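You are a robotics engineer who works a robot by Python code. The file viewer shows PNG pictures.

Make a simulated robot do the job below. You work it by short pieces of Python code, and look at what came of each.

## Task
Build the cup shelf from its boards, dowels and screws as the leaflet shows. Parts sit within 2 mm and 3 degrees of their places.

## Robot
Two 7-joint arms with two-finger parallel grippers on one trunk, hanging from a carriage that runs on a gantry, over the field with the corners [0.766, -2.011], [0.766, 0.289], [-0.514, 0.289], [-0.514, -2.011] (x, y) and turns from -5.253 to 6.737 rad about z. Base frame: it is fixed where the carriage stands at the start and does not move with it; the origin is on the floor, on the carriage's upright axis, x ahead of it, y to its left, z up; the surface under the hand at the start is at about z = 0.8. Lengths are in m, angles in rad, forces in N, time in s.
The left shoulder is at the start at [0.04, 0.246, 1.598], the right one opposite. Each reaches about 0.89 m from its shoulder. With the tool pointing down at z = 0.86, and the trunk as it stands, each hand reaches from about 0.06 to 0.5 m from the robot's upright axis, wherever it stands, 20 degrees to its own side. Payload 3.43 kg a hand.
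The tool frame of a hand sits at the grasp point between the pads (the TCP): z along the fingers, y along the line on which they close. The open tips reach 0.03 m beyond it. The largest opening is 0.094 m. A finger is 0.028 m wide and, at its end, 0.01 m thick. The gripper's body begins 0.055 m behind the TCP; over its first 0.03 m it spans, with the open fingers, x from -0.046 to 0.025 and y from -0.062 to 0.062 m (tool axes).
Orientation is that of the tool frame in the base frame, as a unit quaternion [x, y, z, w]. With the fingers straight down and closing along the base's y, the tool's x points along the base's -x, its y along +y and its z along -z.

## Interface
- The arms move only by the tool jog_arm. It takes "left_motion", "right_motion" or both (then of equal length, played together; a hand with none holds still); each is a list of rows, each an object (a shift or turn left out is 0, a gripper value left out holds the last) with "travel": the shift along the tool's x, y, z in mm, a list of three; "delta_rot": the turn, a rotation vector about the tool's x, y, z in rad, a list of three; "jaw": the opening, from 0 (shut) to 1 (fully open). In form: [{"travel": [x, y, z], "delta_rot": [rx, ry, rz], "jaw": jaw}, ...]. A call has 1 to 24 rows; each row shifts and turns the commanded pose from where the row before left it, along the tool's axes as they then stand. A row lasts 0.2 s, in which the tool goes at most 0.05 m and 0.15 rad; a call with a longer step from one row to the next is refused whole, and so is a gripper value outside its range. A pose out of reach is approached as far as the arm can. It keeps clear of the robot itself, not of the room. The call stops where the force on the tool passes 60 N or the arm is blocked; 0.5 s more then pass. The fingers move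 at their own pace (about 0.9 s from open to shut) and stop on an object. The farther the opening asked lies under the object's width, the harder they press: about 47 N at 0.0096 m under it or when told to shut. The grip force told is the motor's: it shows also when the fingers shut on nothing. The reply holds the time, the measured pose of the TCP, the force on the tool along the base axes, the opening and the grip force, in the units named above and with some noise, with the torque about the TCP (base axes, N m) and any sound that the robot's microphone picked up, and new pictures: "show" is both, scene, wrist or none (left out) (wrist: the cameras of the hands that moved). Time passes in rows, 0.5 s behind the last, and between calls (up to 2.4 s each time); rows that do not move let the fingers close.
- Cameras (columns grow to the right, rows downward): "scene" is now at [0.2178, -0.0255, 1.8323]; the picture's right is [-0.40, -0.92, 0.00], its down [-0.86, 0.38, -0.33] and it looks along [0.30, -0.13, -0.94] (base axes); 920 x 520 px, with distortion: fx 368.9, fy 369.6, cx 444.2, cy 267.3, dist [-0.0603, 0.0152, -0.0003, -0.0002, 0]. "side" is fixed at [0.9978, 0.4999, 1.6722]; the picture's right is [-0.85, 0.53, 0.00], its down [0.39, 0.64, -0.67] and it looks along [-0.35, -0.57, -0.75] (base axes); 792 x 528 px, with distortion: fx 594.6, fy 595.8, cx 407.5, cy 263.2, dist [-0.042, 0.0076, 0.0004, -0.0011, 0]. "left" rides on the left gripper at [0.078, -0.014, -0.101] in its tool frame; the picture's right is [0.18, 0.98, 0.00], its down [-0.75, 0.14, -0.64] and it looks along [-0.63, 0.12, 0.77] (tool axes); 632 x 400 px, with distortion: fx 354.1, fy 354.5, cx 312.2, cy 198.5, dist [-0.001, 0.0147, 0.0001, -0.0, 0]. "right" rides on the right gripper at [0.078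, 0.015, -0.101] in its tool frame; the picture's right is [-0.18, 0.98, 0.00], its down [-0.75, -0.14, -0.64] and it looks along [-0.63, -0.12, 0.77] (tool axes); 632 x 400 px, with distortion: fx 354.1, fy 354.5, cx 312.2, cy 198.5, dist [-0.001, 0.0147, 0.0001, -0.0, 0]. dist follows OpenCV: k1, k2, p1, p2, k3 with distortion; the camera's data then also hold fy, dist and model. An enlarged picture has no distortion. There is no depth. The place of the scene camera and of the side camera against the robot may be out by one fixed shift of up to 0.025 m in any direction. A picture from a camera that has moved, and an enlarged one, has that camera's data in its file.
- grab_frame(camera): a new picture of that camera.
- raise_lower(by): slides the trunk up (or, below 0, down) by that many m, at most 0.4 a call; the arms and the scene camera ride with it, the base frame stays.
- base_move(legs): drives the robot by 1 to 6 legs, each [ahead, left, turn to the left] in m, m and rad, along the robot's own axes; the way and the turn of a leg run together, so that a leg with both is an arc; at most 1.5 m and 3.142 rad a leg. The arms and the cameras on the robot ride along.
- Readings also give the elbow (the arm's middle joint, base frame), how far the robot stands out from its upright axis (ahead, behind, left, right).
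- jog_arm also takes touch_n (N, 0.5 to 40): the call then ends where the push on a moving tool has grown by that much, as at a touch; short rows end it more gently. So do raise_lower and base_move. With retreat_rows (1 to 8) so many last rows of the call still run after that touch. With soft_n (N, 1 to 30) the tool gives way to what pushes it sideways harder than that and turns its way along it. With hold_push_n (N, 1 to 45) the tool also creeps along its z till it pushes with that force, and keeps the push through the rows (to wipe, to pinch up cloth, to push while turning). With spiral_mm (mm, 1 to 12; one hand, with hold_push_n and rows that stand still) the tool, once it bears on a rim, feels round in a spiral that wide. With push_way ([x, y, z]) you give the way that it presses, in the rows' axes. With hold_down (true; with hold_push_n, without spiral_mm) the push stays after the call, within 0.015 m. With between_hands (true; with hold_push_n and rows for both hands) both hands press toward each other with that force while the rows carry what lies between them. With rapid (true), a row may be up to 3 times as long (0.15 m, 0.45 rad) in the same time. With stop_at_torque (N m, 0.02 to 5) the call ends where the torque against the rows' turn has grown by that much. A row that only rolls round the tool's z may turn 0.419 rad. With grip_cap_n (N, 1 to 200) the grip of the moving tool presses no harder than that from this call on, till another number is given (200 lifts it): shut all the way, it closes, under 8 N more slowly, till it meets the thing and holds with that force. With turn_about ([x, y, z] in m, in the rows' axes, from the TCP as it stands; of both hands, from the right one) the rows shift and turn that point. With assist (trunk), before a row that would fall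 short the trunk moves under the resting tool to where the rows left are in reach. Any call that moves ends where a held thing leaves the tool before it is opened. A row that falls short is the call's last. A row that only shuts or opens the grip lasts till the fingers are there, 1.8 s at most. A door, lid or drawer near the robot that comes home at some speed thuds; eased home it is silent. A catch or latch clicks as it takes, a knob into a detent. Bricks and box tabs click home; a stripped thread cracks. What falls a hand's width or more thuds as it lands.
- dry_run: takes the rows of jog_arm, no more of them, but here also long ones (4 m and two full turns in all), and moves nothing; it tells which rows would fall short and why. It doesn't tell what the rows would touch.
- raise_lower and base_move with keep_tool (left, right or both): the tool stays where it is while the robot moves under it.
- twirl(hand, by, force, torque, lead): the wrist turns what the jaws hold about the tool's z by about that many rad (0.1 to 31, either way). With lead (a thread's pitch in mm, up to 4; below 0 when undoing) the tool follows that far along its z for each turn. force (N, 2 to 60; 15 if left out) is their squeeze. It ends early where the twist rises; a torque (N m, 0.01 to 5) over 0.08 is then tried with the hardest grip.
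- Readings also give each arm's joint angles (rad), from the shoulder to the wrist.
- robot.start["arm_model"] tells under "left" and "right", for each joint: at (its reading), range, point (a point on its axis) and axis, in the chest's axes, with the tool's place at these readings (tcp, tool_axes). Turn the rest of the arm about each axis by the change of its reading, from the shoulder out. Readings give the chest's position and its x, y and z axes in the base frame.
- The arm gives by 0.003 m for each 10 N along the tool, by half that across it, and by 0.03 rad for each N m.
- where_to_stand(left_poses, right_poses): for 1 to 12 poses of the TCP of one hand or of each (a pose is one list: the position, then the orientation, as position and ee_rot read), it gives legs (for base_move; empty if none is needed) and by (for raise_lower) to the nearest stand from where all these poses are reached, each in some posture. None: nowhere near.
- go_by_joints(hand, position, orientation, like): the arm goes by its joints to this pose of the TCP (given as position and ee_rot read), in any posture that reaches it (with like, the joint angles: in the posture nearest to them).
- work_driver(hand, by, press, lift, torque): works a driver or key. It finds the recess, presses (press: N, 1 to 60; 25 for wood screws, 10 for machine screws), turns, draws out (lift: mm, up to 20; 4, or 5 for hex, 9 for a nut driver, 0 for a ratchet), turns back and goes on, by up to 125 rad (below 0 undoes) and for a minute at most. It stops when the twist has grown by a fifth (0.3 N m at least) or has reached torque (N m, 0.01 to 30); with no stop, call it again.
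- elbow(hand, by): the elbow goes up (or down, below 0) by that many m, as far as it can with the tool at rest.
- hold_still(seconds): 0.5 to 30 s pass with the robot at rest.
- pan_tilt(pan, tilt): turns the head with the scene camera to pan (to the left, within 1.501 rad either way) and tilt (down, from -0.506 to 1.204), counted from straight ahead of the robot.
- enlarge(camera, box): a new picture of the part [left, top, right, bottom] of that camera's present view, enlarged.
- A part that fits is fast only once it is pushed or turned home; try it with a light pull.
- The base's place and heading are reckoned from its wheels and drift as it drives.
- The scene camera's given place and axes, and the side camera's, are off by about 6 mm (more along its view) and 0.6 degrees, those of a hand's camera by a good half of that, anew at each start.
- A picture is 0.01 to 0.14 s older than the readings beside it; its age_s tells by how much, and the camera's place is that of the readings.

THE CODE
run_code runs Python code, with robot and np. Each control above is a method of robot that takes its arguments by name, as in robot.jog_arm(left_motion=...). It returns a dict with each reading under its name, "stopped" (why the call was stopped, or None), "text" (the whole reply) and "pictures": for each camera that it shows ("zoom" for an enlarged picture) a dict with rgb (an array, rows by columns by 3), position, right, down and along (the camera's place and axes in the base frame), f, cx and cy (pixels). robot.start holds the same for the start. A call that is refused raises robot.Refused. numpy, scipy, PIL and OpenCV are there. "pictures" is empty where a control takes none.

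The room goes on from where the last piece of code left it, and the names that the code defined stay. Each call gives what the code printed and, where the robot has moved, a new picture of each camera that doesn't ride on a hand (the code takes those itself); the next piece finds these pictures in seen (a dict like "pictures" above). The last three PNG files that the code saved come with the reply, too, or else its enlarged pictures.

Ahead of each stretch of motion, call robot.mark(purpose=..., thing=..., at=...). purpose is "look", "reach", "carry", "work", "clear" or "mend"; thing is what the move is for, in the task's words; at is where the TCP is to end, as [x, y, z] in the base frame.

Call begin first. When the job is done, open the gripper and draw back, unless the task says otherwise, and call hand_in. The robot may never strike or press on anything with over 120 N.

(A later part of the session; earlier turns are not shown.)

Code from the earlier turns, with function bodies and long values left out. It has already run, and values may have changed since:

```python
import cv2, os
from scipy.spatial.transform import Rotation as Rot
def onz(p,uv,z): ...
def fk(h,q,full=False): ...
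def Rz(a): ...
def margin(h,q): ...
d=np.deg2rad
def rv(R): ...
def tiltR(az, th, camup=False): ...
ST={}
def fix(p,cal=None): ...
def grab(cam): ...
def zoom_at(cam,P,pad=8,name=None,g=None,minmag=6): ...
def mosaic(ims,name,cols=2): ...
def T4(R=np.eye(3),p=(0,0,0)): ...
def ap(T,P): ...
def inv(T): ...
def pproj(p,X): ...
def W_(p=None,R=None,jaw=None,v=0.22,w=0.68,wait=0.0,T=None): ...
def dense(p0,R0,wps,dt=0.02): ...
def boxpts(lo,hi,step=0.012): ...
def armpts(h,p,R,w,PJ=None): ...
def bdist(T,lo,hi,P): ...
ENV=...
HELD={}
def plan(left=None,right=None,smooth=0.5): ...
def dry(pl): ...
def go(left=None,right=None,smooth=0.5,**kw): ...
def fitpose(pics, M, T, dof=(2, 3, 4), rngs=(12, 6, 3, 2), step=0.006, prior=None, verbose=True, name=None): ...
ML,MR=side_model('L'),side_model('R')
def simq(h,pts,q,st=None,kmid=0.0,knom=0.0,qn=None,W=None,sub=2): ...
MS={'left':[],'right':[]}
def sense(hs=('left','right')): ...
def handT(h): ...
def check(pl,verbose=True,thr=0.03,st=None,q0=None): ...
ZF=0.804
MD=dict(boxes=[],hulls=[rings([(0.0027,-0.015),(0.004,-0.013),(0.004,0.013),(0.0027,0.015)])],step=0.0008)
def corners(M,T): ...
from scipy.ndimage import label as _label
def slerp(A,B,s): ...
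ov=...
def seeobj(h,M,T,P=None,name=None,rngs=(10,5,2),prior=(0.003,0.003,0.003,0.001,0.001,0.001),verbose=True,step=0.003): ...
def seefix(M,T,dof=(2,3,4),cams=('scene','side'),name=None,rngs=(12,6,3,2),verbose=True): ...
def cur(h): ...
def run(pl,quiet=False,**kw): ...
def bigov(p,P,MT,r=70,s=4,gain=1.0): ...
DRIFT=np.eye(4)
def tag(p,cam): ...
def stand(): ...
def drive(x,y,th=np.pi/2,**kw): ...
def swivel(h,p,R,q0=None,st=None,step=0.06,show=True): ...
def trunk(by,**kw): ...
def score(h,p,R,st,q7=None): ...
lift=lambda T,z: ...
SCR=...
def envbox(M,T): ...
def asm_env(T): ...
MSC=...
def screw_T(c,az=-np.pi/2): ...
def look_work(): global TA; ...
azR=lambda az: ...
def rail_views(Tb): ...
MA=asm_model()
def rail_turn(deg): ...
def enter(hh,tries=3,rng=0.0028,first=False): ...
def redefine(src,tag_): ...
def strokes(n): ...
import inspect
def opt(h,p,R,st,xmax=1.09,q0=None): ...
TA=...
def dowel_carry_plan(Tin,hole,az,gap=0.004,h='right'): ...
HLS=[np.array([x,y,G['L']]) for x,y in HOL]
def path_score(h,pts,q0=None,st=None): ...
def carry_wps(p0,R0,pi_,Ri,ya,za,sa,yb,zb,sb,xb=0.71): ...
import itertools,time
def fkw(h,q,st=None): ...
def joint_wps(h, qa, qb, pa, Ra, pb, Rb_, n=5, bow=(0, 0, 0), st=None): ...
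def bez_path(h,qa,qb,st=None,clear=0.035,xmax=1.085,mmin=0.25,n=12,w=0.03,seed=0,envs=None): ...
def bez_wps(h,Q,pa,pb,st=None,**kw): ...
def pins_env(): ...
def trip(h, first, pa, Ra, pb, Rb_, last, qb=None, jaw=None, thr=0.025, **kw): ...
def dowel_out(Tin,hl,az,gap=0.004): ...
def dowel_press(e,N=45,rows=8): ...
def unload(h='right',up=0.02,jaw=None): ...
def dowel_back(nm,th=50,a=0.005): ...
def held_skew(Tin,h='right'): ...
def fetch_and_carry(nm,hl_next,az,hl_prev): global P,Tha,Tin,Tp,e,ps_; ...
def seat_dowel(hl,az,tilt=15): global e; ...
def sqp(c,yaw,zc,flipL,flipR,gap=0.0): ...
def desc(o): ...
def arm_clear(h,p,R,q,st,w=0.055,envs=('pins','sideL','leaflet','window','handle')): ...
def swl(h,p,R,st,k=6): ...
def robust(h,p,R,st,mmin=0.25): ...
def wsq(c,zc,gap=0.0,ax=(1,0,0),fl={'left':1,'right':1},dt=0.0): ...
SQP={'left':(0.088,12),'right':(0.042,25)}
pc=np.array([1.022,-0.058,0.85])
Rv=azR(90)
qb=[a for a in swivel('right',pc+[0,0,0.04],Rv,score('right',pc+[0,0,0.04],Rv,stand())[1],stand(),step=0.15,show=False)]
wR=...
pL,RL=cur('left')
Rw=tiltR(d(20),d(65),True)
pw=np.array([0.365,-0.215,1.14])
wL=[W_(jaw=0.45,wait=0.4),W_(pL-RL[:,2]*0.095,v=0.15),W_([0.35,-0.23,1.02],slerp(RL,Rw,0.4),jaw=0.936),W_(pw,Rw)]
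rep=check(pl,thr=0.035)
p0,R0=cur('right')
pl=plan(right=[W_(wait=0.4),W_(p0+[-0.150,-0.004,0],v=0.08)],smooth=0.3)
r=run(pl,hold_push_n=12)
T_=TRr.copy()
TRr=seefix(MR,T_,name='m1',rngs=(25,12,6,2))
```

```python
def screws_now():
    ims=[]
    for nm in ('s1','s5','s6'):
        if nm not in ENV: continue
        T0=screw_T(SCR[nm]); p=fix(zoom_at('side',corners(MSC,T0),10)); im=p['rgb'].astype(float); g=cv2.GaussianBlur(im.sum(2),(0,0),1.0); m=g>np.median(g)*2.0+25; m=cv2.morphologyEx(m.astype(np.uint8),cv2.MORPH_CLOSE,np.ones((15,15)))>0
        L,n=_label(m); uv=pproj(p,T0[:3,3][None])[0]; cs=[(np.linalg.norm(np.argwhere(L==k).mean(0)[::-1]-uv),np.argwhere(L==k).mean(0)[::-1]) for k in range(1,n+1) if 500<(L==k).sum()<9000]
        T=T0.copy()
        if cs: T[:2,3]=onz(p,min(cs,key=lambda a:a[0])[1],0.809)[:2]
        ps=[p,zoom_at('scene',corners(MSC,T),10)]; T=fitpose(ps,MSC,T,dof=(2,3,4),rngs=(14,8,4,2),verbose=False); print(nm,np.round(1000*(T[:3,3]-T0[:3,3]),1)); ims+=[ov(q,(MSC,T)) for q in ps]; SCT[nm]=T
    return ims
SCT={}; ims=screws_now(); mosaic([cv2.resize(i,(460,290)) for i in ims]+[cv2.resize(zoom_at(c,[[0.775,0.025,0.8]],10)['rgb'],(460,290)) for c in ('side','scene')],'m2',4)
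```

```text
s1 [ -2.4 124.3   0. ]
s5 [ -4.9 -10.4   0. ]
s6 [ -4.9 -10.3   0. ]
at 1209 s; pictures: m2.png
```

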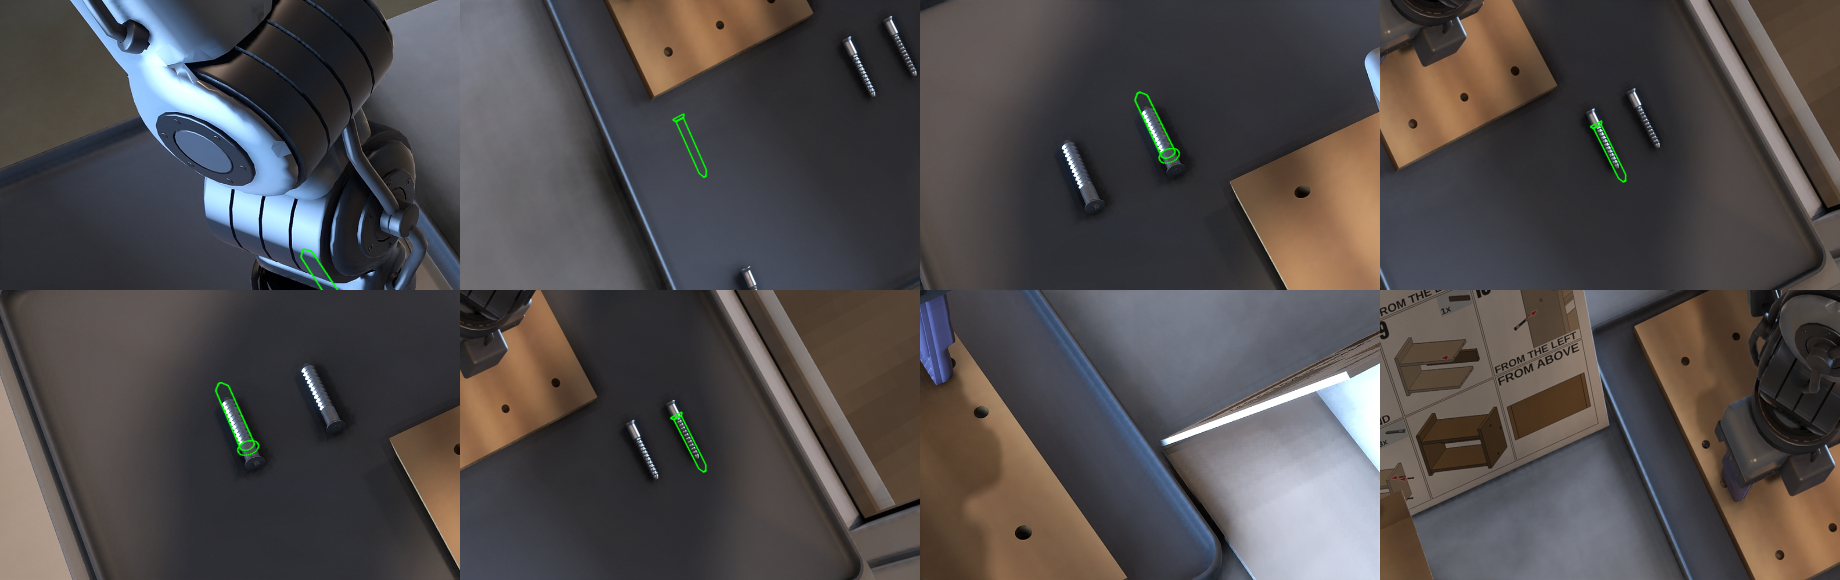

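```python
for nm in ('s1','s5','s6'): SCR[nm]=(SCR[nm][0]-0.005,SCR[nm][1]); C=corners(MSC,screw_T(SCR[nm])); ENV[nm]=(np.eye(4),C.min(0),C.max(0))
for k in ('trayR','rimR','rimRl'): T_,lo,hi=ENV[k]; ENV[k]=(T_,np.array(lo)-[0.005,0,0],np.array(hi)-[0.005,0,0])
ENV['sideR']=envbox(MR,TRr); axR=-TRr[:3,0]; print(axR)
Sq=wsq(TRr[:3,3]-[0,0.005,0],0.809,ax=axR); out=[]
for x,y,th,z in itertools.product((0.69,0.72,0.75),(-0.31,-0.35),(75,65),(1.58,1.61)):
    st=(x,y,d(th),z); a=robust('left',*Sq['left'],st); b=robust('right',*Sq['right'],st); out.append((min(a[0],b[0]),min(a[2],b[2]),x,y,th,z,a,b))
for o in sorted(out,key=lambda o:-min(o[0]*120,o[1]))[:8]: print(o)
```

```text
[ 0.9997  0.0241 -0.    ]
(0.42, 38, 0.69, -0.31, 65, 1.58, (0.42, 31, 38), (0.55, 46, 59))
(0.33, 38, 0.75, -0.31, 65, 1.61, (0.53, 38, 38), (0.33, 63, 63))
(0.38, 38, 0.75, -0.35, 65, 1.58, (0.6, 32, 38), (0.38, 60, 63))
(0.52, 37, 0.72, -0.31, 65, 1.58, (0.52, 26, 38), (0.61, 14, 37))
(0.3, 38, 0.72, -0.35, 65, 1.58, (0.51, 35, 38), (0.3, 63, 63))
(0.3, 38, 0.75, -0.35, 75, 1.61, (0.3, 38, 38), (0.43, 48, 53))
(0.25, 38, 0.72, -0.31, 65, 1.61, (0.43, 38, 38), (0.25, 63, 63))
(0.23, 30, 0.72, -0.31, 75, 1.61, (0.23, 38, 38), (0.63, 17, 30))
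at 1209 s; pictures: none, as the robot has not moved
```

```python
def ride(st1,keep=(),q=None,st0=None,n=12,thr=0.05,poses=None,w=None):
    # clearances while the base goes from st0 to st1; hands in keep stay put, the others ride
    st0=np.array(st0 or stand(),float); st1=np.array(st1,float); rep={}; q={h:np.array((q or {}).get(h,ST[h+'_joint angles']),float) for h in MS}; P0={h:fkw(h,q[h],list(st0)) for h in MS}; mm={h:9 for h in MS}
    for s in np.linspace(0,1,n+1):
        st=list(st0+(st1-st0)*s); Rb=Rz(st[2]); c=np.array([st[0],st[1],st[3]])
        for h in MS:
            if h in keep: o=simq(h,[P0[h]+(None,)]*2,q[h],st,kmid=0.04,knom=0.01)[-1]; q[h]=o[:7]; mm[h]=min(mm[h],margin(h,q[h]).min()-10*o[7])
            p,R=fkw(h,q[h],st); PJ=fk(h,q[h],True)[2]@Rb.T+c; parts=armpts(h,p,R,(w or {}).get(h,ST[h+'_grip_width']),PJ); parts['fore']=(np.linspace(PJ[3],PJ[4],20),0.047)
            if h in HELD: parts['held']=(HELD[h]@R.T+p,0)
            for pn,(P,r_) in parts.items():
                for en,(T,lo,hi) in ENV.items():
                    dd=bdist(T,lo,hi,P).min()-r_
                    if dd<thr and dd<rep.get((h,pn,en),(9,))[0]: rep[(h,pn,en)]=(dd,s)
    print('  ride:',['%s %s-%s %.0fmm@%.1f'%(k+(v[0]*1000,v[1])) for k,v in sorted(rep.items(),key=lambda a:a[1])])
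    for h in MS: print('    ',h,'q',np.round(q[h],2),'tcp',np.round(fkw(h,q[h],list(st1))[0],3),'elbow',np.round(fk(h,q[h],True)[2][3]@Rz(st1[2]).T+[st1[0],st1[1],st1[3]],2),'m %.2f'%mm[h])
    return rep,q
S1=(0.72,-0.33,d(65),1.585); s=stand(); rep,q1=ride(S1,keep=('right',),st0=[s[0],s[1],s[2],1.585],thr=0.07)
```

```text
  ride: ['right elbow-window 42mm@1.0', 'right upper-window 49mm@1.0', 'right fore-window 57mm@1.0']
     left q [ 1.09  1.48 -2.17  2.31  0.12  0.21 -2.49] tcp [ 0.673 -0.015  1.226] elbow [ 0.23 -0.01  1.54] m 9.00
     right q [ 0.76  0.19 -1.77  1.25 -0.93 -0.63 -1.06] tcp [ 0.873 -0.061  0.928] elbow [ 1.09 -0.2   1.34] m 0.52
at 1209 s; pictures: none, as the robot has not moved
```

```python
S1=(0.705,-0.335,d(65),1.585)
robot.mark(purpose='reach',thing='right side board, with both hands',at=[float(v) for v in Sq['right'][0]])
r=trunk(S1[3]-stand()[3])
if not r['stopped']:
    rep,q1=ride(S1,keep=('right',),thr=0.07)
    if min([v[0] for v in rep.values()]+[1])>0.035:
        r=drive(S1[0],S1[1],S1[2],keep_tool='right'); print(ST['right_elbow'],ST['left_elbow'])
        TRr=seefix(MR,TRr,name='m1',rngs=(12,6,2)); look_work(); print(TA[:3,3])
```

```text
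left p [ 0.3622 -0.2167  1.2252] F [-0.2, -0.6, -0.8] T [-0.01, 0.0, 0.0] w 0.0882 gf 0 q [ 1.05  1.47 -2.14  2.31  0.12  0.21 -2.5 ] | off mm [0. 0. 0.] mrad [0. 0. 0.]
right p [ 0.8734 -0.0627  0.9238] F [-0.3, -0.9, 0.4] T [0.0, 0.03, -0.01] w 0.0426 gf 0 q [ 1.02  0.64 -2.09  1.14 -0.63 -0.1  -0.98] | off mm [0. 0. 0.] mrad [0. 0. 0.]
   ['time: 1210.2'] chest z 1.587
  ride: ['right elbow-window 51mm@1.0', 'right upper-window 58mm@1.0', 'right fore-window 66mm@1.0']
     left q [ 1.05  1.47 -2.14  2.31  0.12  0.21 -2.5 ] tcp [ 0.658 -0.021  1.223] elbow [ 0.21 -0.01  1.54] m 9.00
     right q [ 0.77  0.2  -1.78  1.24 -0.91 -0.61 -1.1 ] tcp [ 0.87  -0.062  0.924] elbow [ 1.08 -0.21  1.34] m 0.52
left p [ 0.6591 -0.0222  1.2254] F [0.1, 0.0, 0.3] T [0.03, -0.04, 0.03] w 0.0882 gf 0 q [ 1.05  1.47 -2.14  2.31  0.12  0.21 -2.5 ] | off mm [0. 0. 0.] mrad [0. 0. 0.]
right p [ 0.8722 -0.0639  0.9233] F [-0.5, -0.4, -0.3] T [0.0, 0.01, 0.0] w 0.0426 gf 0 q [ 0.93  0.12 -2.08  1.25 -0.82 -0.43 -0.87] | off mm [0. 0. 0.] mrad [0. 0. 0.]
   ['time: 1215.3'] chest z 1.5872
   stand [ 0.7072 -0.3365  1.1382  1.5872]
[1.0668, -0.1695, 1.3724] [0.2142, -0.0185, 1.5422]
   scene 27 pts, median |e| 0.57 px
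   side 271 pts, median |e| 0.37 px
  pose [ 0.9126 -0.0256  0.82  ] euler zyx deg [-178.61    0.   -180.  ]
[ 0.5017 -0.1363  0.8133]
at 1215 s; pictures: scene, side, m1.png
```

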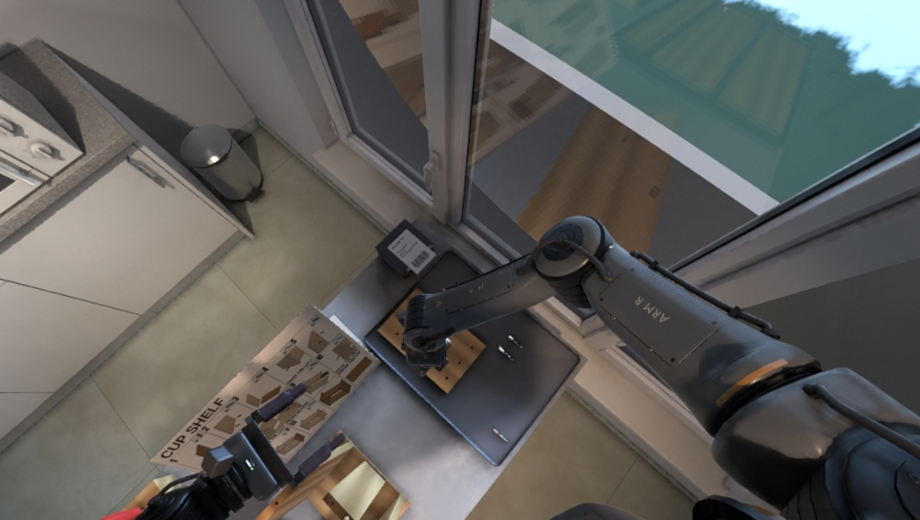

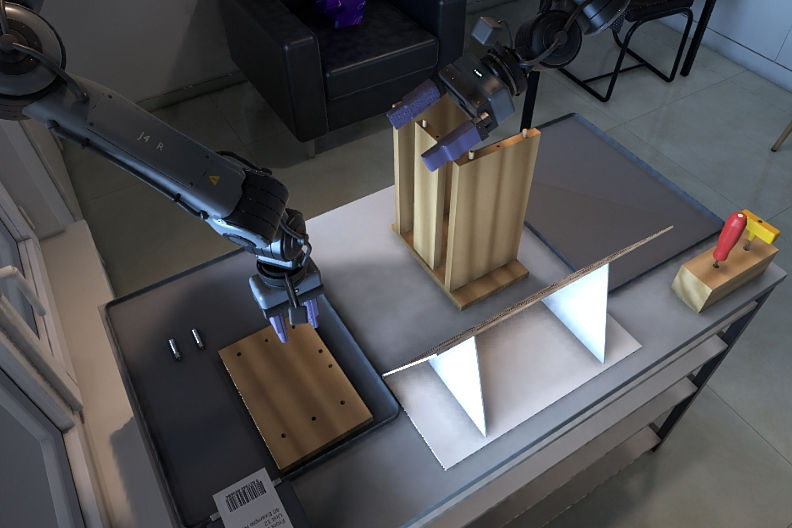

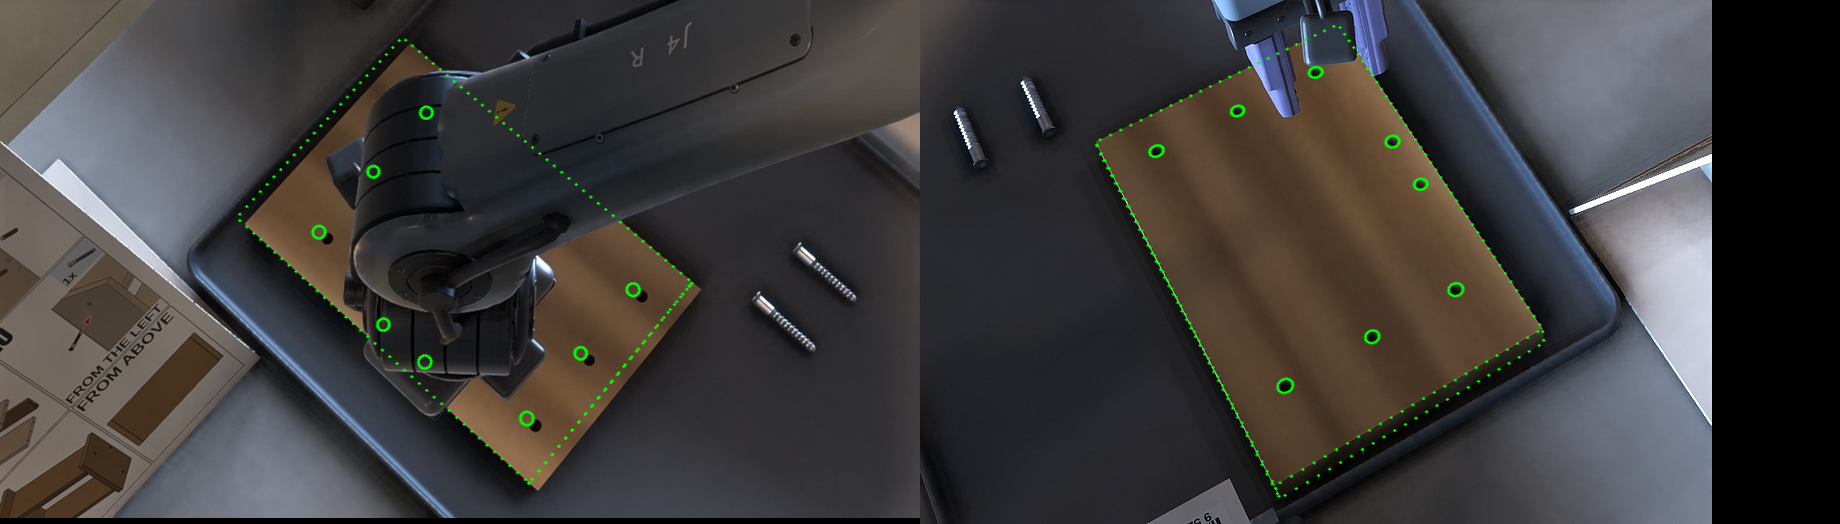

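```python
print(DRIFT)
TA=T4(Rz(-0.003),[0.5031,-0.1342,0.8165]); TA=seefix(MA,TA,cams=('side',)); asm_env(TA); pins_env()
Ts_=seefix(MR,TRr,cams=('scene',),rngs=(20,10,5,2)); print('scene',1000*(Ts_[:3,3]-TRr[:3,3]))
sense(['right']); Ta,pics=seeobj('right',MR,TRr,rngs=(20,10,5,2),prior=(0.003,0.003,0.01,0.006,0.006,0.002),name='m2'); print('right cam',1000*(Ta[:3,3]-TRr[:3,3]),np.rad2deg(rv(Ta[:3,:3]@TRr[:3,:3].T)))
```

```text
[[ 1.     -0.0002  0.     -0.0001]
 [ 0.0002  1.      0.      0.0002]
 [ 0.      0.      1.      0.    ]
 [ 0.      0.      0.      1.    ]]
   side 548 pts, median |e| 0.23 px
  pose [ 0.5031 -0.1341  0.8165] euler zyx deg [0.08 0.   0.  ]
   scene 84 pts, median |e| 0.33 px
  pose [ 0.9132 -0.0327  0.82  ] euler zyx deg [-178.61    0.    180.  ]
scene [ 0.6141 -7.1069  0.    ]
   right 99 pts, median |e| 0.08 px
   right 126 pts, median |e| 0.07 px
  pose [ 0.9122 -0.0257  0.8191] euler zyx deg [-178.89   -0.23 -179.76]
right cam [-0.4405 -0.1082 -0.9284] [-0.2472  0.2291 -0.2776]
at 1215 s; pictures: m2.png
```

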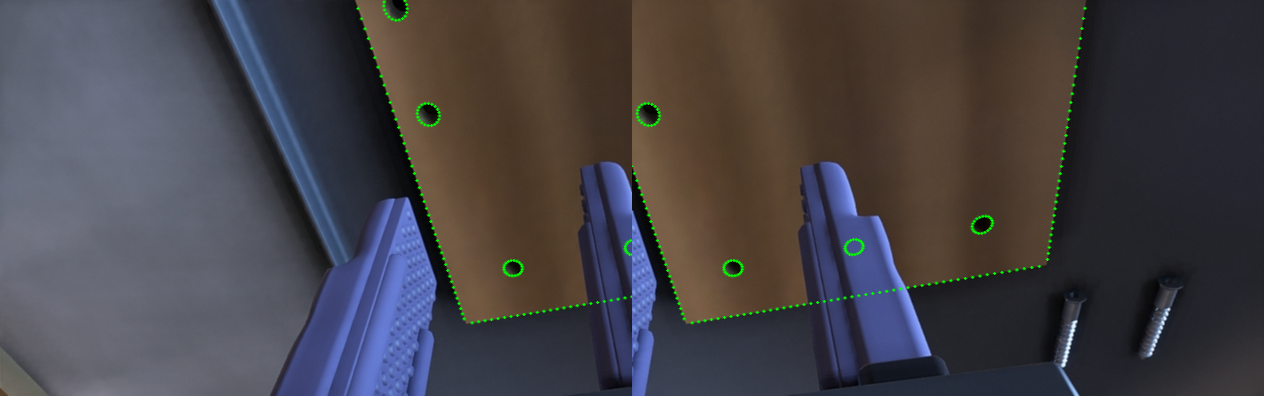

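```python
redefine('''def fix(p,cal=None):
    c=CAL[p['cam']] if cal is None else cal
    R0,C0=p['R0'],p['C0']
    R=Rot.from_rotvec(c[:3]).as_matrix().T@R0; q=dict(p); sh=R0.T@c[3:]
    if p['cam']=='scene' and 'hd' in p and abs(p['hd']-np.pi/2)>0.03: sh=Rz(np.pi/2-p['hd'])@sh
    q['right'],q['down'],q['along']=R; q['position']=C0+sh
    return q
''','fix2')
redefine(inspect.getsource(tag).replace("p['t']=ST['time'];","p['t']=ST['time']; p['hd']=ST['robot x, y, heading'][2];"),'tag2')
Ts_=seefix(MR,TRr,cams=('scene',),rngs=(20,10,5,2)); print('scene',1000*(Ts_[:3,3]-TRr[:3,3]))
axR=-TRr[:3,0]; ENV['sideR']=envbox(MR,TRr); Sq=wsq(TRr[:3,3],0.809,gap=0.005,ax=axR)
pL,RL=cur('left'); pR,RR=cur('right'); (a,Ra),(b,Rb_)=Sq['left'],Sq['right']
wL=[W_([0.76,-0.04,1.17],slerp(RL,Ra,0.35)),W_([0.84,-0.04,1.03],slerp(RL,Ra,0.8)),W_(a+[-0.004,0,0.07],Ra),W_(a+[0,0,0.018],v=0.1)]
wR=[W_(b+[0.0,0,0.05],Rb_,v=0.15),W_(b+[0,0,0.018],v=0.06)]
pl=plan(left=wL,right=wR,smooth=0.3); rep=check(pl,thr=0.06); r=dry(pl)
print(np.round(path_score('left',pl['left'])[2],2)[::2])
```

```text
scene 85 pts, median |e| 0.36 px
  pose [ 0.9135 -0.0259  0.82  ] euler zyx deg [-178.6    0.  -180. ]
scene [ 0.9404 -0.3593  0.    ]
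left 18 rows, margin 0.18 (j4@2), short 0.000, q [ 0.52  0.11 -1.49  0.9  -0.53 -0.55 -0.8 ] elbow [ 0.57 -0.04  1.29]
right 18 rows, margin 0.44 (j4@17), short 0.000, q [ 0.79  0.12 -2.    0.48 -0.61  0.44 -1.48] elbow [ 1.06 -0.2   1.34]
  near: ['right elbow-window 8mm@3', 'left fing-sideR 9mm@17', 'right fing-sideR 9mm@8', 'right upper-window 15mm@3', 'right fing-trayR 19mm@8', 'left fing-trayR 21mm@17', 'right fing-table 23mm@8', 'right fore-window 23mm@3', 'left fing-table 25mm@17', 'L/R fing-fing 27mm@17', 'left fing-rimRl 33mm@17', 'right cam-printer 37mm@8', 'left cam-leaflet 38mm@17', 'L/R fing-body 40mm@14', 'L/R body-body 45mm@17', 'right w5-window 51mm@5', 'right wrist-window 59mm@6']
dry: every row is in reach
[[ 1.02  1.44 -2.12  2.31  0.14  0.15 -2.46  0.  ]
 [ 0.94  1.27 -2.08  2.34  0.24 -0.18 -2.26  0.  ]
 [ 0.87  1.08 -2.    2.31  0.24 -0.5  -2.01  0.  ]
 [ 0.83  0.89 -1.93  2.21  0.13 -0.72 -1.68  0.  ]
 [ 0.78  0.73 -1.81  2.06 -0.13 -0.84 -1.28  0.  ]
 [ 0.69  0.57 -1.65  1.87 -0.45 -0.87 -0.91  0.  ]
 [ 0.6   0.4  -1.53  1.55 -0.62 -0.8  -0.72  0.  ]
 [ 0.55  0.22 -1.47  1.15 -0.64 -0.67 -0.7   0.  ]
 [ 0.53  0.13 -1.49  0.95 -0.55 -0.57 -0.78  0.  ]]
at 1215 s; pictures: scene, side, 3522_zoom.png
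```

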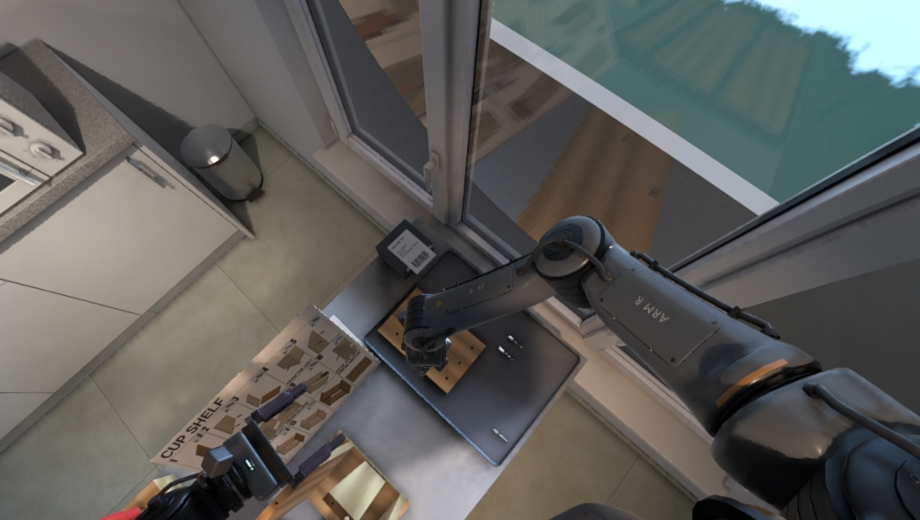

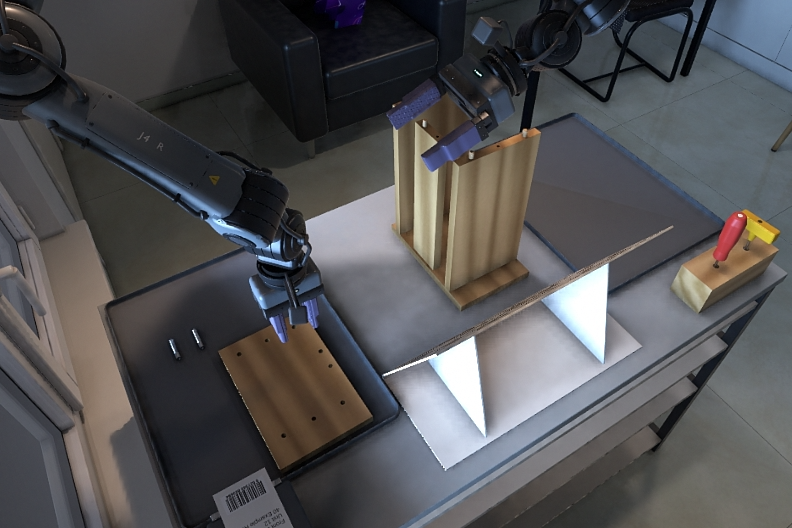

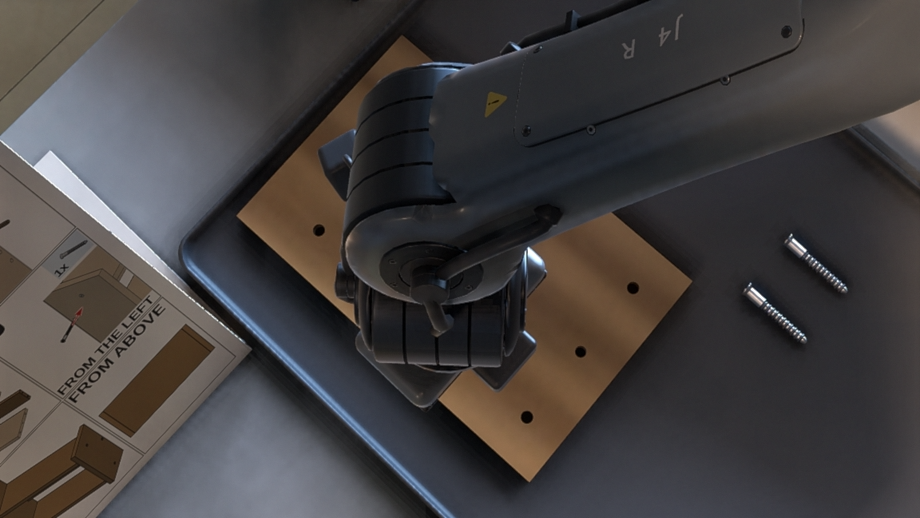

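```python
cq=TRr[:3,3]-0.006*TRr[:3,1]; Sq=wsq(cq,0.809,gap=0.005,ax=axR); (a,Ra),(b,Rb_)=Sq['left'],Sq['right']
wL=[W_([0.76,-0.04,1.17],slerp(RL,Ra,0.35)),W_([0.84,-0.045,1.03],slerp(RL,Ra,0.8)),W_(a+[-0.004,0,0.07],Ra),W_(a+[0,0,0.018],v=0.1)]
wR=[W_([0.885,-0.04,0.872],slerp(RR,Rb_,0.12),v=0.12),W_(b+[-0.02,0,0.026],slerp(RR,Rb_,0.8),v=0.12),W_(b+[0,0,0.018],Rb_,v=0.06)]
pl=plan(left=wL,right=wR,smooth=0.3); rep=check(pl,thr=0.05); r=dry(pl)
r2=dry({h:pl[h]+[Sq[h]+(None,)] for h in MS})
if 'every row' in r['text'] and min(v[0] for k,v in rep.items() if k[2]=='window')>0.028 and min(v[0] for v in rep.values())>0.006:
    r=run(pl); print(ST['right_elbow'],ST['left_elbow']); TRr=seefix(MR,TRr,cams=('side',))
    for h,s in (('left',-1),('right',1)):
        Ta,pics=seeobj(h,MR,TRr,verbose=False,rngs=(14,7,3,2)); Th=handT(h); sy=np.sign(Th[0,1]*s); tip=[0,sy*ST[h+'_grip_width']/2,0.03]
        print(h,'pad edge in board frame',np.round(1000*ap(inv(TRr)@Th,tip),1),'by hand camera',np.round(1000*ap(inv(Ta)@Th,tip),1))
    mosaic([grab('left'),grab('right')],'m1')
```

```text
left 18 rows, margin 0.18 (j4@2), short 0.000, q [ 0.51  0.11 -1.49  0.91 -0.52 -0.57 -0.81] elbow [ 0.57 -0.04  1.29]
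right 18 rows, margin 0.47 (j2@2), short 0.000, q [ 0.78  0.15 -1.96  0.53 -0.63  0.4  -1.51] elbow [ 1.07 -0.2   1.34]
  near: ['left fing-sideR 9mm@17', 'right fing-sideR 9mm@8', 'right fing-trayR 19mm@9', 'left fing-trayR 21mm@17', 'right fing-table 23mm@9', 'left fing-table 25mm@17', 'L/R fing-fing 27mm@17', 'left fing-rimRl 33mm@17', 'L/R fing-body 40mm@14', 'right cam-printer 41mm@9', 'right elbow-window 41mm@6', 'left cam-leaflet 43mm@17', 'L/R body-body 45mm@17', 'right upper-window 48mm@6']
dry: every row is in reach
dry: every row is in reach
left p [ 0.8651 -0.0335  0.8651] F [0.7, 0.2, 0.7] T [-0.02, 0.0, -0.02] w 0.0882 gf 0 q [ 0.57  0.11 -1.61  0.92 -0.53 -0.52 -0.69] | off mm [ 0.5 -0.7 -0.4] mrad [ 3.  1. -4.]
right p [ 0.991  -0.0309  0.865 ] F [0.9, -0.1, 0.9] T [0.01, -0.02, 0.02] w 0.0426 gf 0 q [ 0.83  0.18 -2.11  0.62 -0.51  0.43 -1.34] | off mm [-0.4 -1.2  2. ] mrad [ 1.  3. -3.]
   ['time: 1219.8'] chest z 1.5863
[1.0792, -0.2009, 1.3458] [0.5723, -0.0314, 1.2996]
   side 157 pts, median |e| 0.29 px
  pose [ 0.9125 -0.0256  0.82  ] euler zyx deg [-178.67    0.   -180.  ]
left pad edge in board frame [84.6 -6.1 -7.2] by hand camera [83.1 -6.  -7.8]
right pad edge in board frame [-85.4  -6.4  -8.8] by hand camera [-85.3  -6.9  -6.9]
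at 1220 s; pictures: scene, side, m1.png
```

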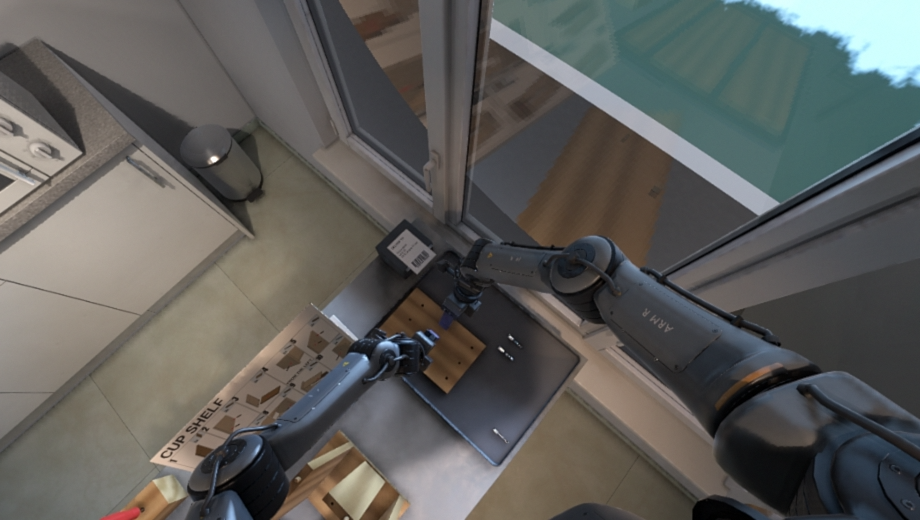

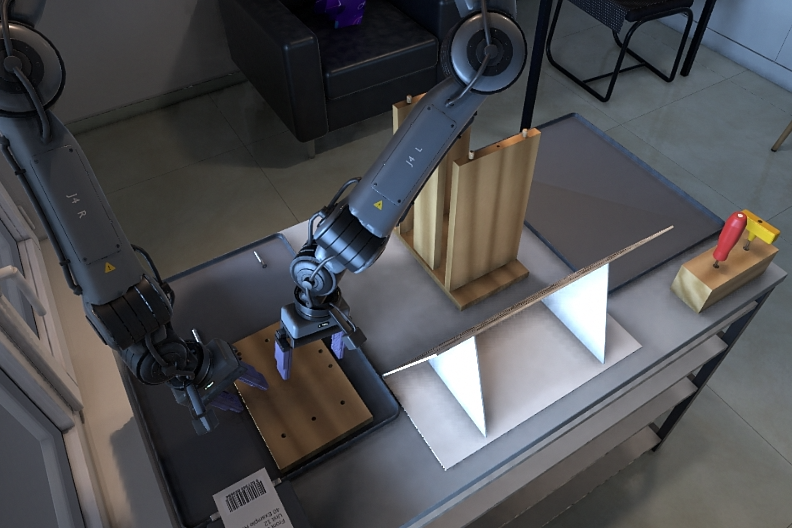

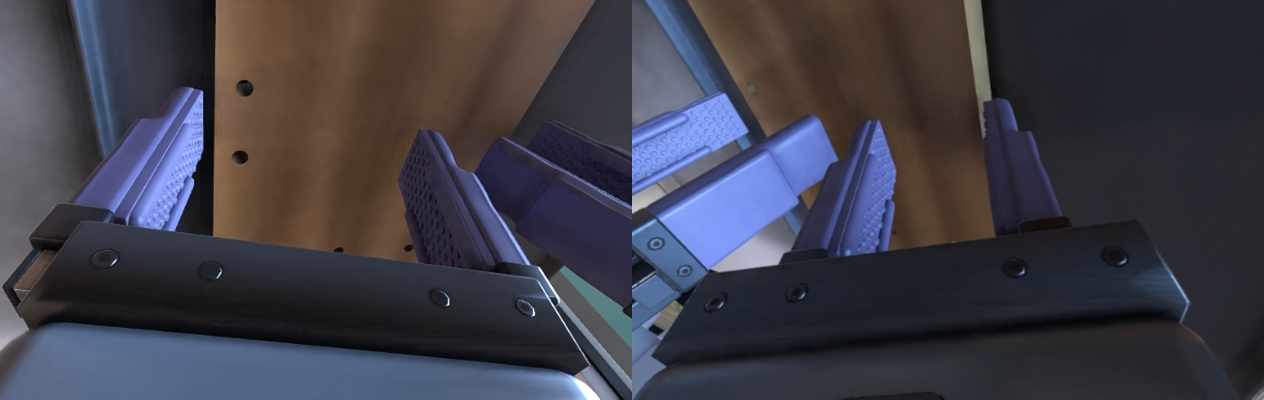

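```python
def pad_move(h,dx,dz,dt=0.0):
    # shift the outer pad's tip inward by dx, up by dz, leaning the hand dt deg further out
    s=-1 if h=='left' else 1; p0,R0=cur(h); sy=np.sign((R0[:,1]@axR)*s); tip=np.array([0,sy*SQP[h][0]/2,0.03]); e=p0+R0@tip
    R1=Rot.from_rotvec(np.cross([0,0,1],axR)*s*d(dt)).as_matrix()@R0; e1=e-s*axR*dx+[0,0,dz]; return e1-R1@tip,R1
wp={}
for h,dz,g in (('left',-0.018,0.004),('right',-0.018,0.0053)):
    wp[h]=[W_(*pad_move(h,0,dz),T=0.6),W_(*pad_move(h,g+0.0055,dz,1.2),T=0.6)]
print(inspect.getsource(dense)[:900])
pl=plan(**wp,smooth=0.1); r=dry(pl); print([np.round(pl[h][-1][1][:,2],3) for h in MS],len(pl['left']))
if 'every row' in r['text']:
    r=run(pl); TRr=seefix(MR,TRr,cams=('side',))
    for h,s in (('left',-1),('right',1)):
        Th=handT(h); sy=np.sign(Th[0,1]*s); print(h,'pad edge in board frame',np.round(1000*ap(inv(TRr)@Th,[0,sy*ST[h+'_grip_width']/2,0.03]),1))
```

```text
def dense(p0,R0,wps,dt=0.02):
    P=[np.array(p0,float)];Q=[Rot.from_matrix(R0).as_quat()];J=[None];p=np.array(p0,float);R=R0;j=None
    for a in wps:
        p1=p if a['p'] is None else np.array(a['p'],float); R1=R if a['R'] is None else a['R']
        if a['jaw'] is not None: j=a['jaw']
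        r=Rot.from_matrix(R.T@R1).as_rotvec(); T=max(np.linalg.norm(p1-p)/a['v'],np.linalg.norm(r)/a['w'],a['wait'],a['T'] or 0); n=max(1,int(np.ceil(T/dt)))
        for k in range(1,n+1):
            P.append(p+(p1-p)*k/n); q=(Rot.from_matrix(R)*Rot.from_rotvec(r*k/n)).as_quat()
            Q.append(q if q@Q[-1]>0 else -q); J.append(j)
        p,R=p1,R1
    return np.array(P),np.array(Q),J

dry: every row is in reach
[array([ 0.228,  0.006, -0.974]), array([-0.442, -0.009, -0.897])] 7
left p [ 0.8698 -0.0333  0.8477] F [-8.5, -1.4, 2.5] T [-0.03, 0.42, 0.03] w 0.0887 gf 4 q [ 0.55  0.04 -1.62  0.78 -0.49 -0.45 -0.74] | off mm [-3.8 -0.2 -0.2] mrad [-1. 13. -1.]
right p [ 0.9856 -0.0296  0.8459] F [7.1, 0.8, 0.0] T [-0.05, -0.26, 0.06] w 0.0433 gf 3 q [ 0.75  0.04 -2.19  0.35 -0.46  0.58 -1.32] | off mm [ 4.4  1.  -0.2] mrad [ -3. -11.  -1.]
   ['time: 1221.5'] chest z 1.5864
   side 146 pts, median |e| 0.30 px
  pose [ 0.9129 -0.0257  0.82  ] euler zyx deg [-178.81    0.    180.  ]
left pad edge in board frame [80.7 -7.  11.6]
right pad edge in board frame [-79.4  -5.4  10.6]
at 1221 s; pictures: scene, side, 3544_zoom.png
```

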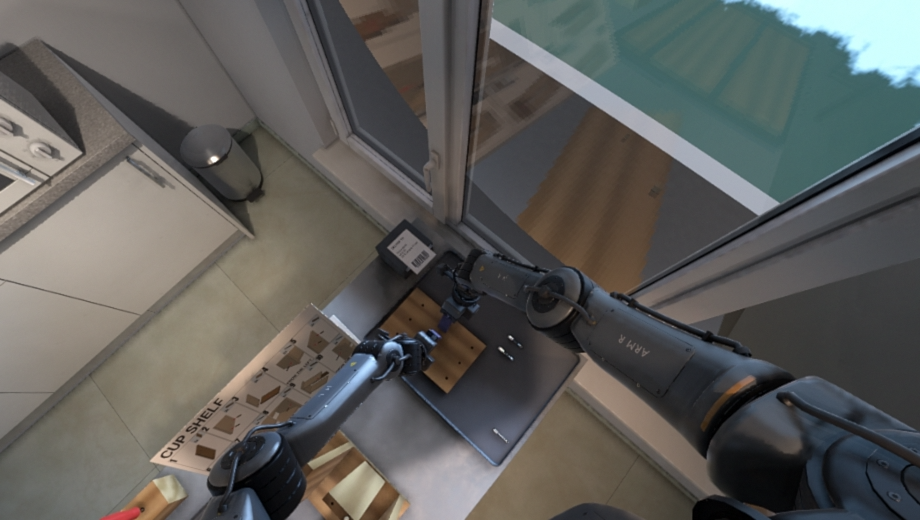

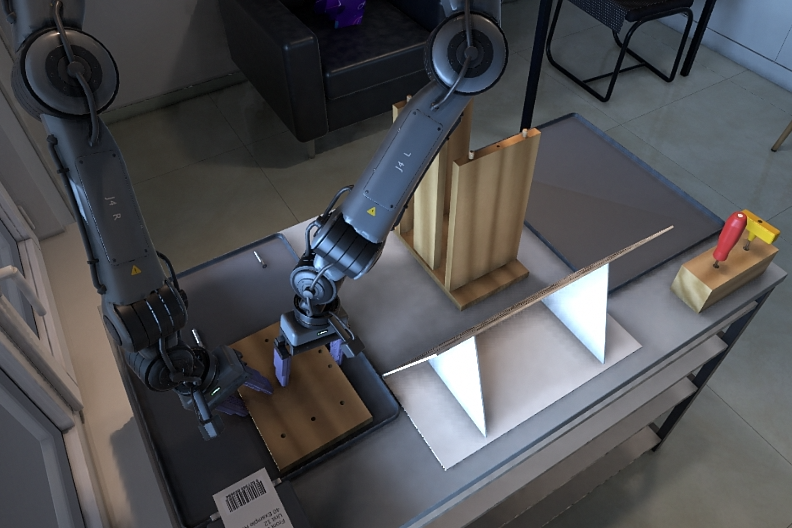

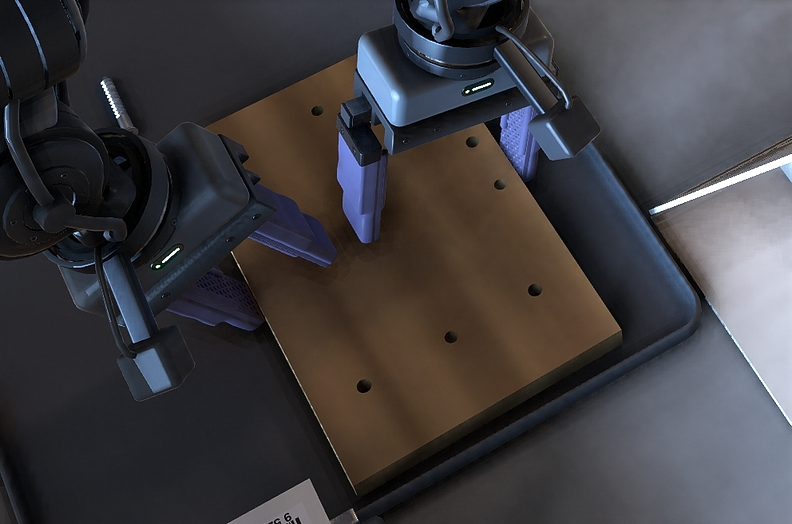

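```python
robot.mark(purpose='carry',thing='right side board onto the tray corner',at=[0.92,-0.32,0.858])
wp={h:[W_(*pad_move(h,0.0095,0,0.8),T=0.6),W_(wait=0.2),W_(*pad_move(h,0.0095,0.008,0.8),T=0.5)] for h in MS}
pl=plan(**wp,smooth=0.15); r=dry(pl)
if 'every row' in r['text']:
    r=run(pl); Tq=lift(TRr,0.006); Tq=seefix(MR,Tq,dof=range(6),name='m1'); print('corner heights',np.round(1000*(corners(MR,Tq)[:,2]-ZF),1))
    for h,s in (('left',-1),('right',1)):
        Th=handT(h); sy=np.sign(Th[0,1]*s); print(h,'pad edge in board frame',np.round(1000*ap(inv(Tq)@Th,[0,sy*ST[h+'_grip_width']/2,0.03]),1))
```

```text
dry: every row is in reach
left p [ 0.8702 -0.0328  0.8515] F [-19.0, 0.5, -3.0] T [-0.05, 0.62, 0.02] w 0.0901 gf 9 q [ 0.56  0.05 -1.61  0.8  -0.51 -0.48 -0.72] | off mm [-12.3   0.   -5. ] mrad [ 1. 38. -1.]
right p [ 0.9852 -0.0306  0.8522] F [17.9, 0.5, -1.9] T [0.01, -0.64, 0.01] w 0.0445 gf 8 q [ 0.78  0.11 -2.13  0.49 -0.5   0.49 -1.35] | off mm [13.1  0.3 -2.1] mrad [  1. -33.  -2.]
   ['time: 1223.3'] chest z 1.5863
   scene 118 pts, median |e| 0.46 px
   side 141 pts, median |e| 0.22 px
  pose [ 0.9137 -0.0252  0.8263] euler zyx deg [-178.52    0.98 -179.96]
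corner heights [23.8  7.8 21.1  5.1 23.6  7.6 20.9  4.9]
left pad edge in board frame [82.3 -6.  12.1]
right pad edge in board frame [-78.4  -6.7  12.1]
at 1223 s; pictures: scene, side, m1.png
```

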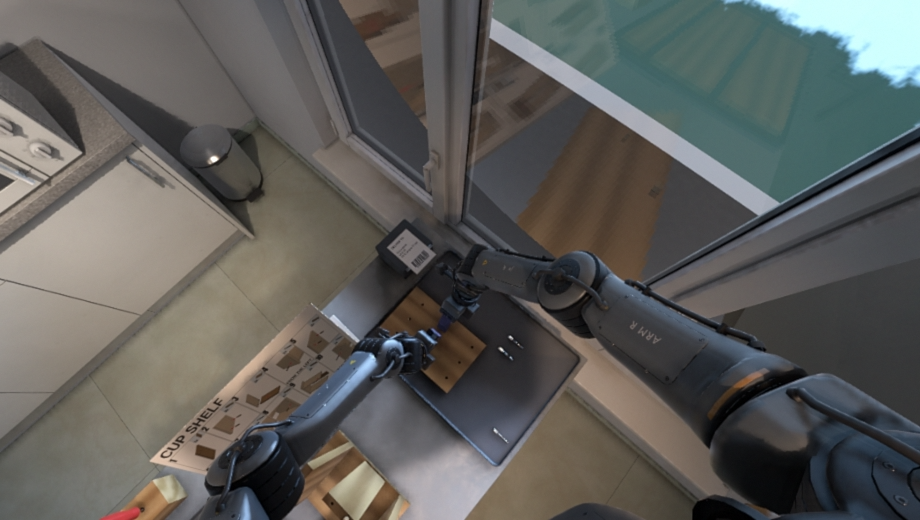

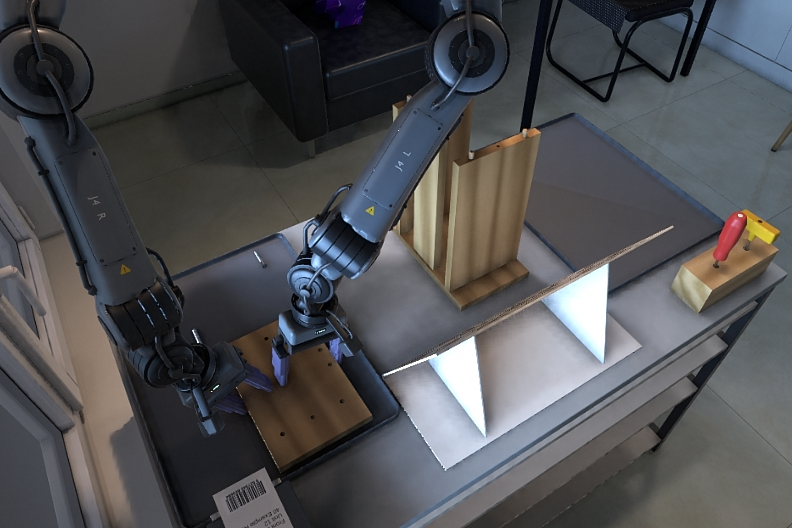

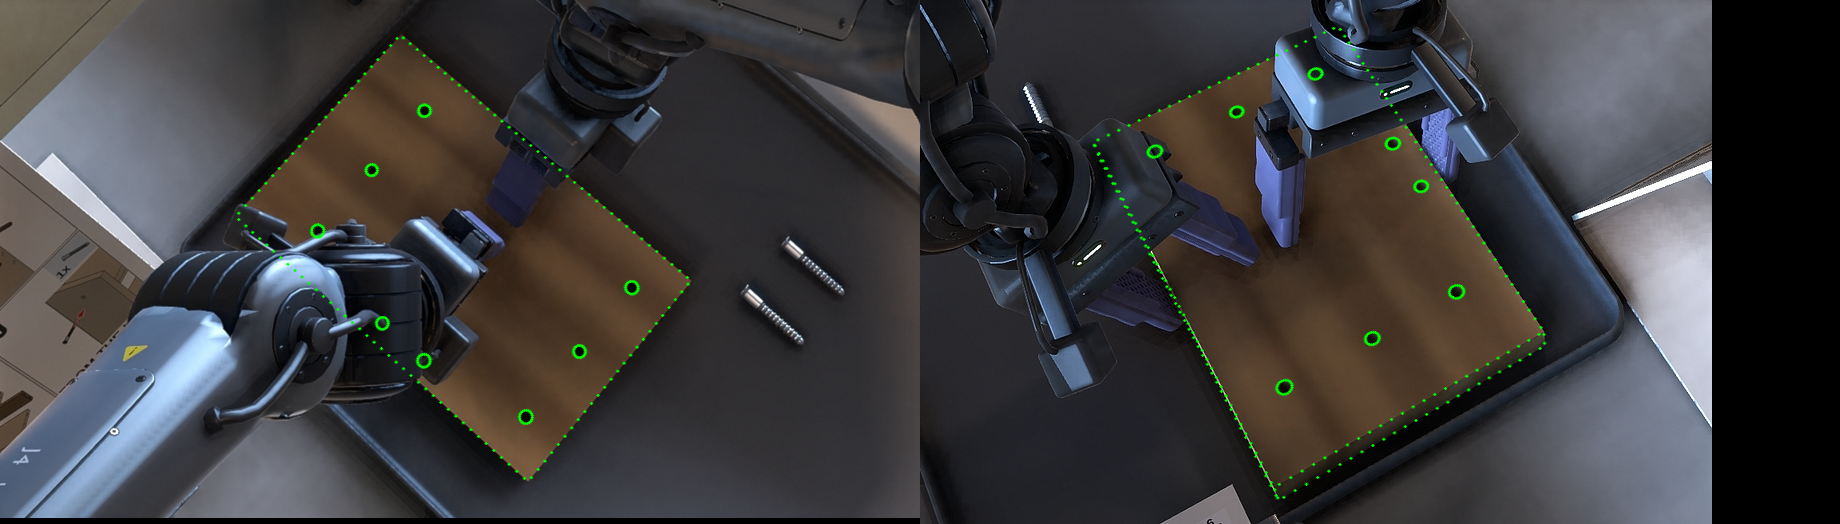

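```python
wp={'left':[W_(*pad_move('left',0.004,0.0195,0.7),T=0.7)],'right':[W_(*pad_move('right',0.004,0.018,0.7),T=0.7)]}
r=run(plan(**wp,smooth=0.2)); Tq=lift(Tq,0.018); Tq=seefix(MR,Tq,dof=range(6)); print('corner heights',np.round(1000*(corners(MR,Tq)[:,2]-ZF),1),ST['right_elbow'])
ENV.pop('sideR',None); HELD['right']=ap(inv(T4(*fkw('right',np.array(ST['right_joint angles']))[::-1]))@Tq,boxpts(*MR['boxes'][0]))
s=stand(); Dq=np.array([0.842,-0.315])-Tq[:2,3]; print(Dq); rep,_=ride((s[0]+Dq[0],s[1]+Dq[1],s[2],s[3]),thr=0.06,n=20); HELD.pop('right')
```

```text
left p [ 0.8704 -0.0321  0.8708] F [-23.9, -0.7, -2.4] T [-0.1, 0.81, -0.05] w 0.0908 gf 12 q [ 0.58  0.1  -1.59  0.92 -0.56 -0.53 -0.69] | off mm [-15.6   0.7  -5.6] mrad [-3. 51. -2.]
right p [ 0.9834 -0.0301  0.8711] F [24.7, 0.7, -2.2] T [0.08, -0.84, 0.02] w 0.0451 gf 11 q [ 0.84  0.2  -2.08  0.69 -0.54  0.38 -1.34] | off mm [14.8  0.8 -1.2] mrad [ -2. -53.  -4.]
   ['time: 1224.8'] chest z 1.5863
   scene 150 pts, median |e| 0.44 px
   side 124 pts, median |e| 0.39 px
  pose [ 0.9134 -0.0249  0.8442] euler zyx deg [-178.9     0.73 -179.56]
corner heights [42.1 26.1 40.1 24.1 40.2 24.2 38.2 22.2] [1.0886, -0.2012, 1.3511]
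[-0.0714 -0.2901]
  ride: ['right held-rimRl 10mm@0.7', 'right held-rimR 12mm@1.0', 'right held-printer 13mm@0.0', 'left fing-rimRl 14mm@0.6', 'right held-s1 14mm@1.0', 'right held-trayR 22mm@0.0', 'right fing-trayR 26mm@0.0', 'left fing-trayR 26mm@0.0', 'right held-table 26mm@0.0', 'right held-s5 28mm@0.1', 'right fing-table 30mm@0.0', 'left fing-table 30mm@0.0', 'right fing-rimR 32mm@1.0', 'left fing-rimR 36mm@1.0', 'left fing-s1 37mm@1.0', 'right held-leaflet 40mm@0.2', 'right elbow-window 42mm@0.0', 'right fing-s5 44mm@0.5', 'left fore-pins 45mm@0.9', 'right cam-printer 46mm@0.0', 'right fing-s1 46mm@1.0', 'left cam-leaflet 48mm@0.0', 'right upper-window 49mm@0.0', 'left fore-shA 54mm@0.9', 'right fore-window 57mm@0.0']
     left q [ 0.58  0.1  -1.59  0.92 -0.56 -0.53 -0.69] tcp [ 0.799 -0.321  0.871] elbow [ 0.51 -0.32  1.3 ] m 9.00
     right q [ 0.84  0.2  -2.08  0.69 -0.54  0.38 -1.34] tcp [ 0.913 -0.319  0.871] elbow [ 1.01 -0.49  1.35] m 9.00
at 1225 s; pictures: scene, side, 3559_zoom.png, 3561_zoom.png
```

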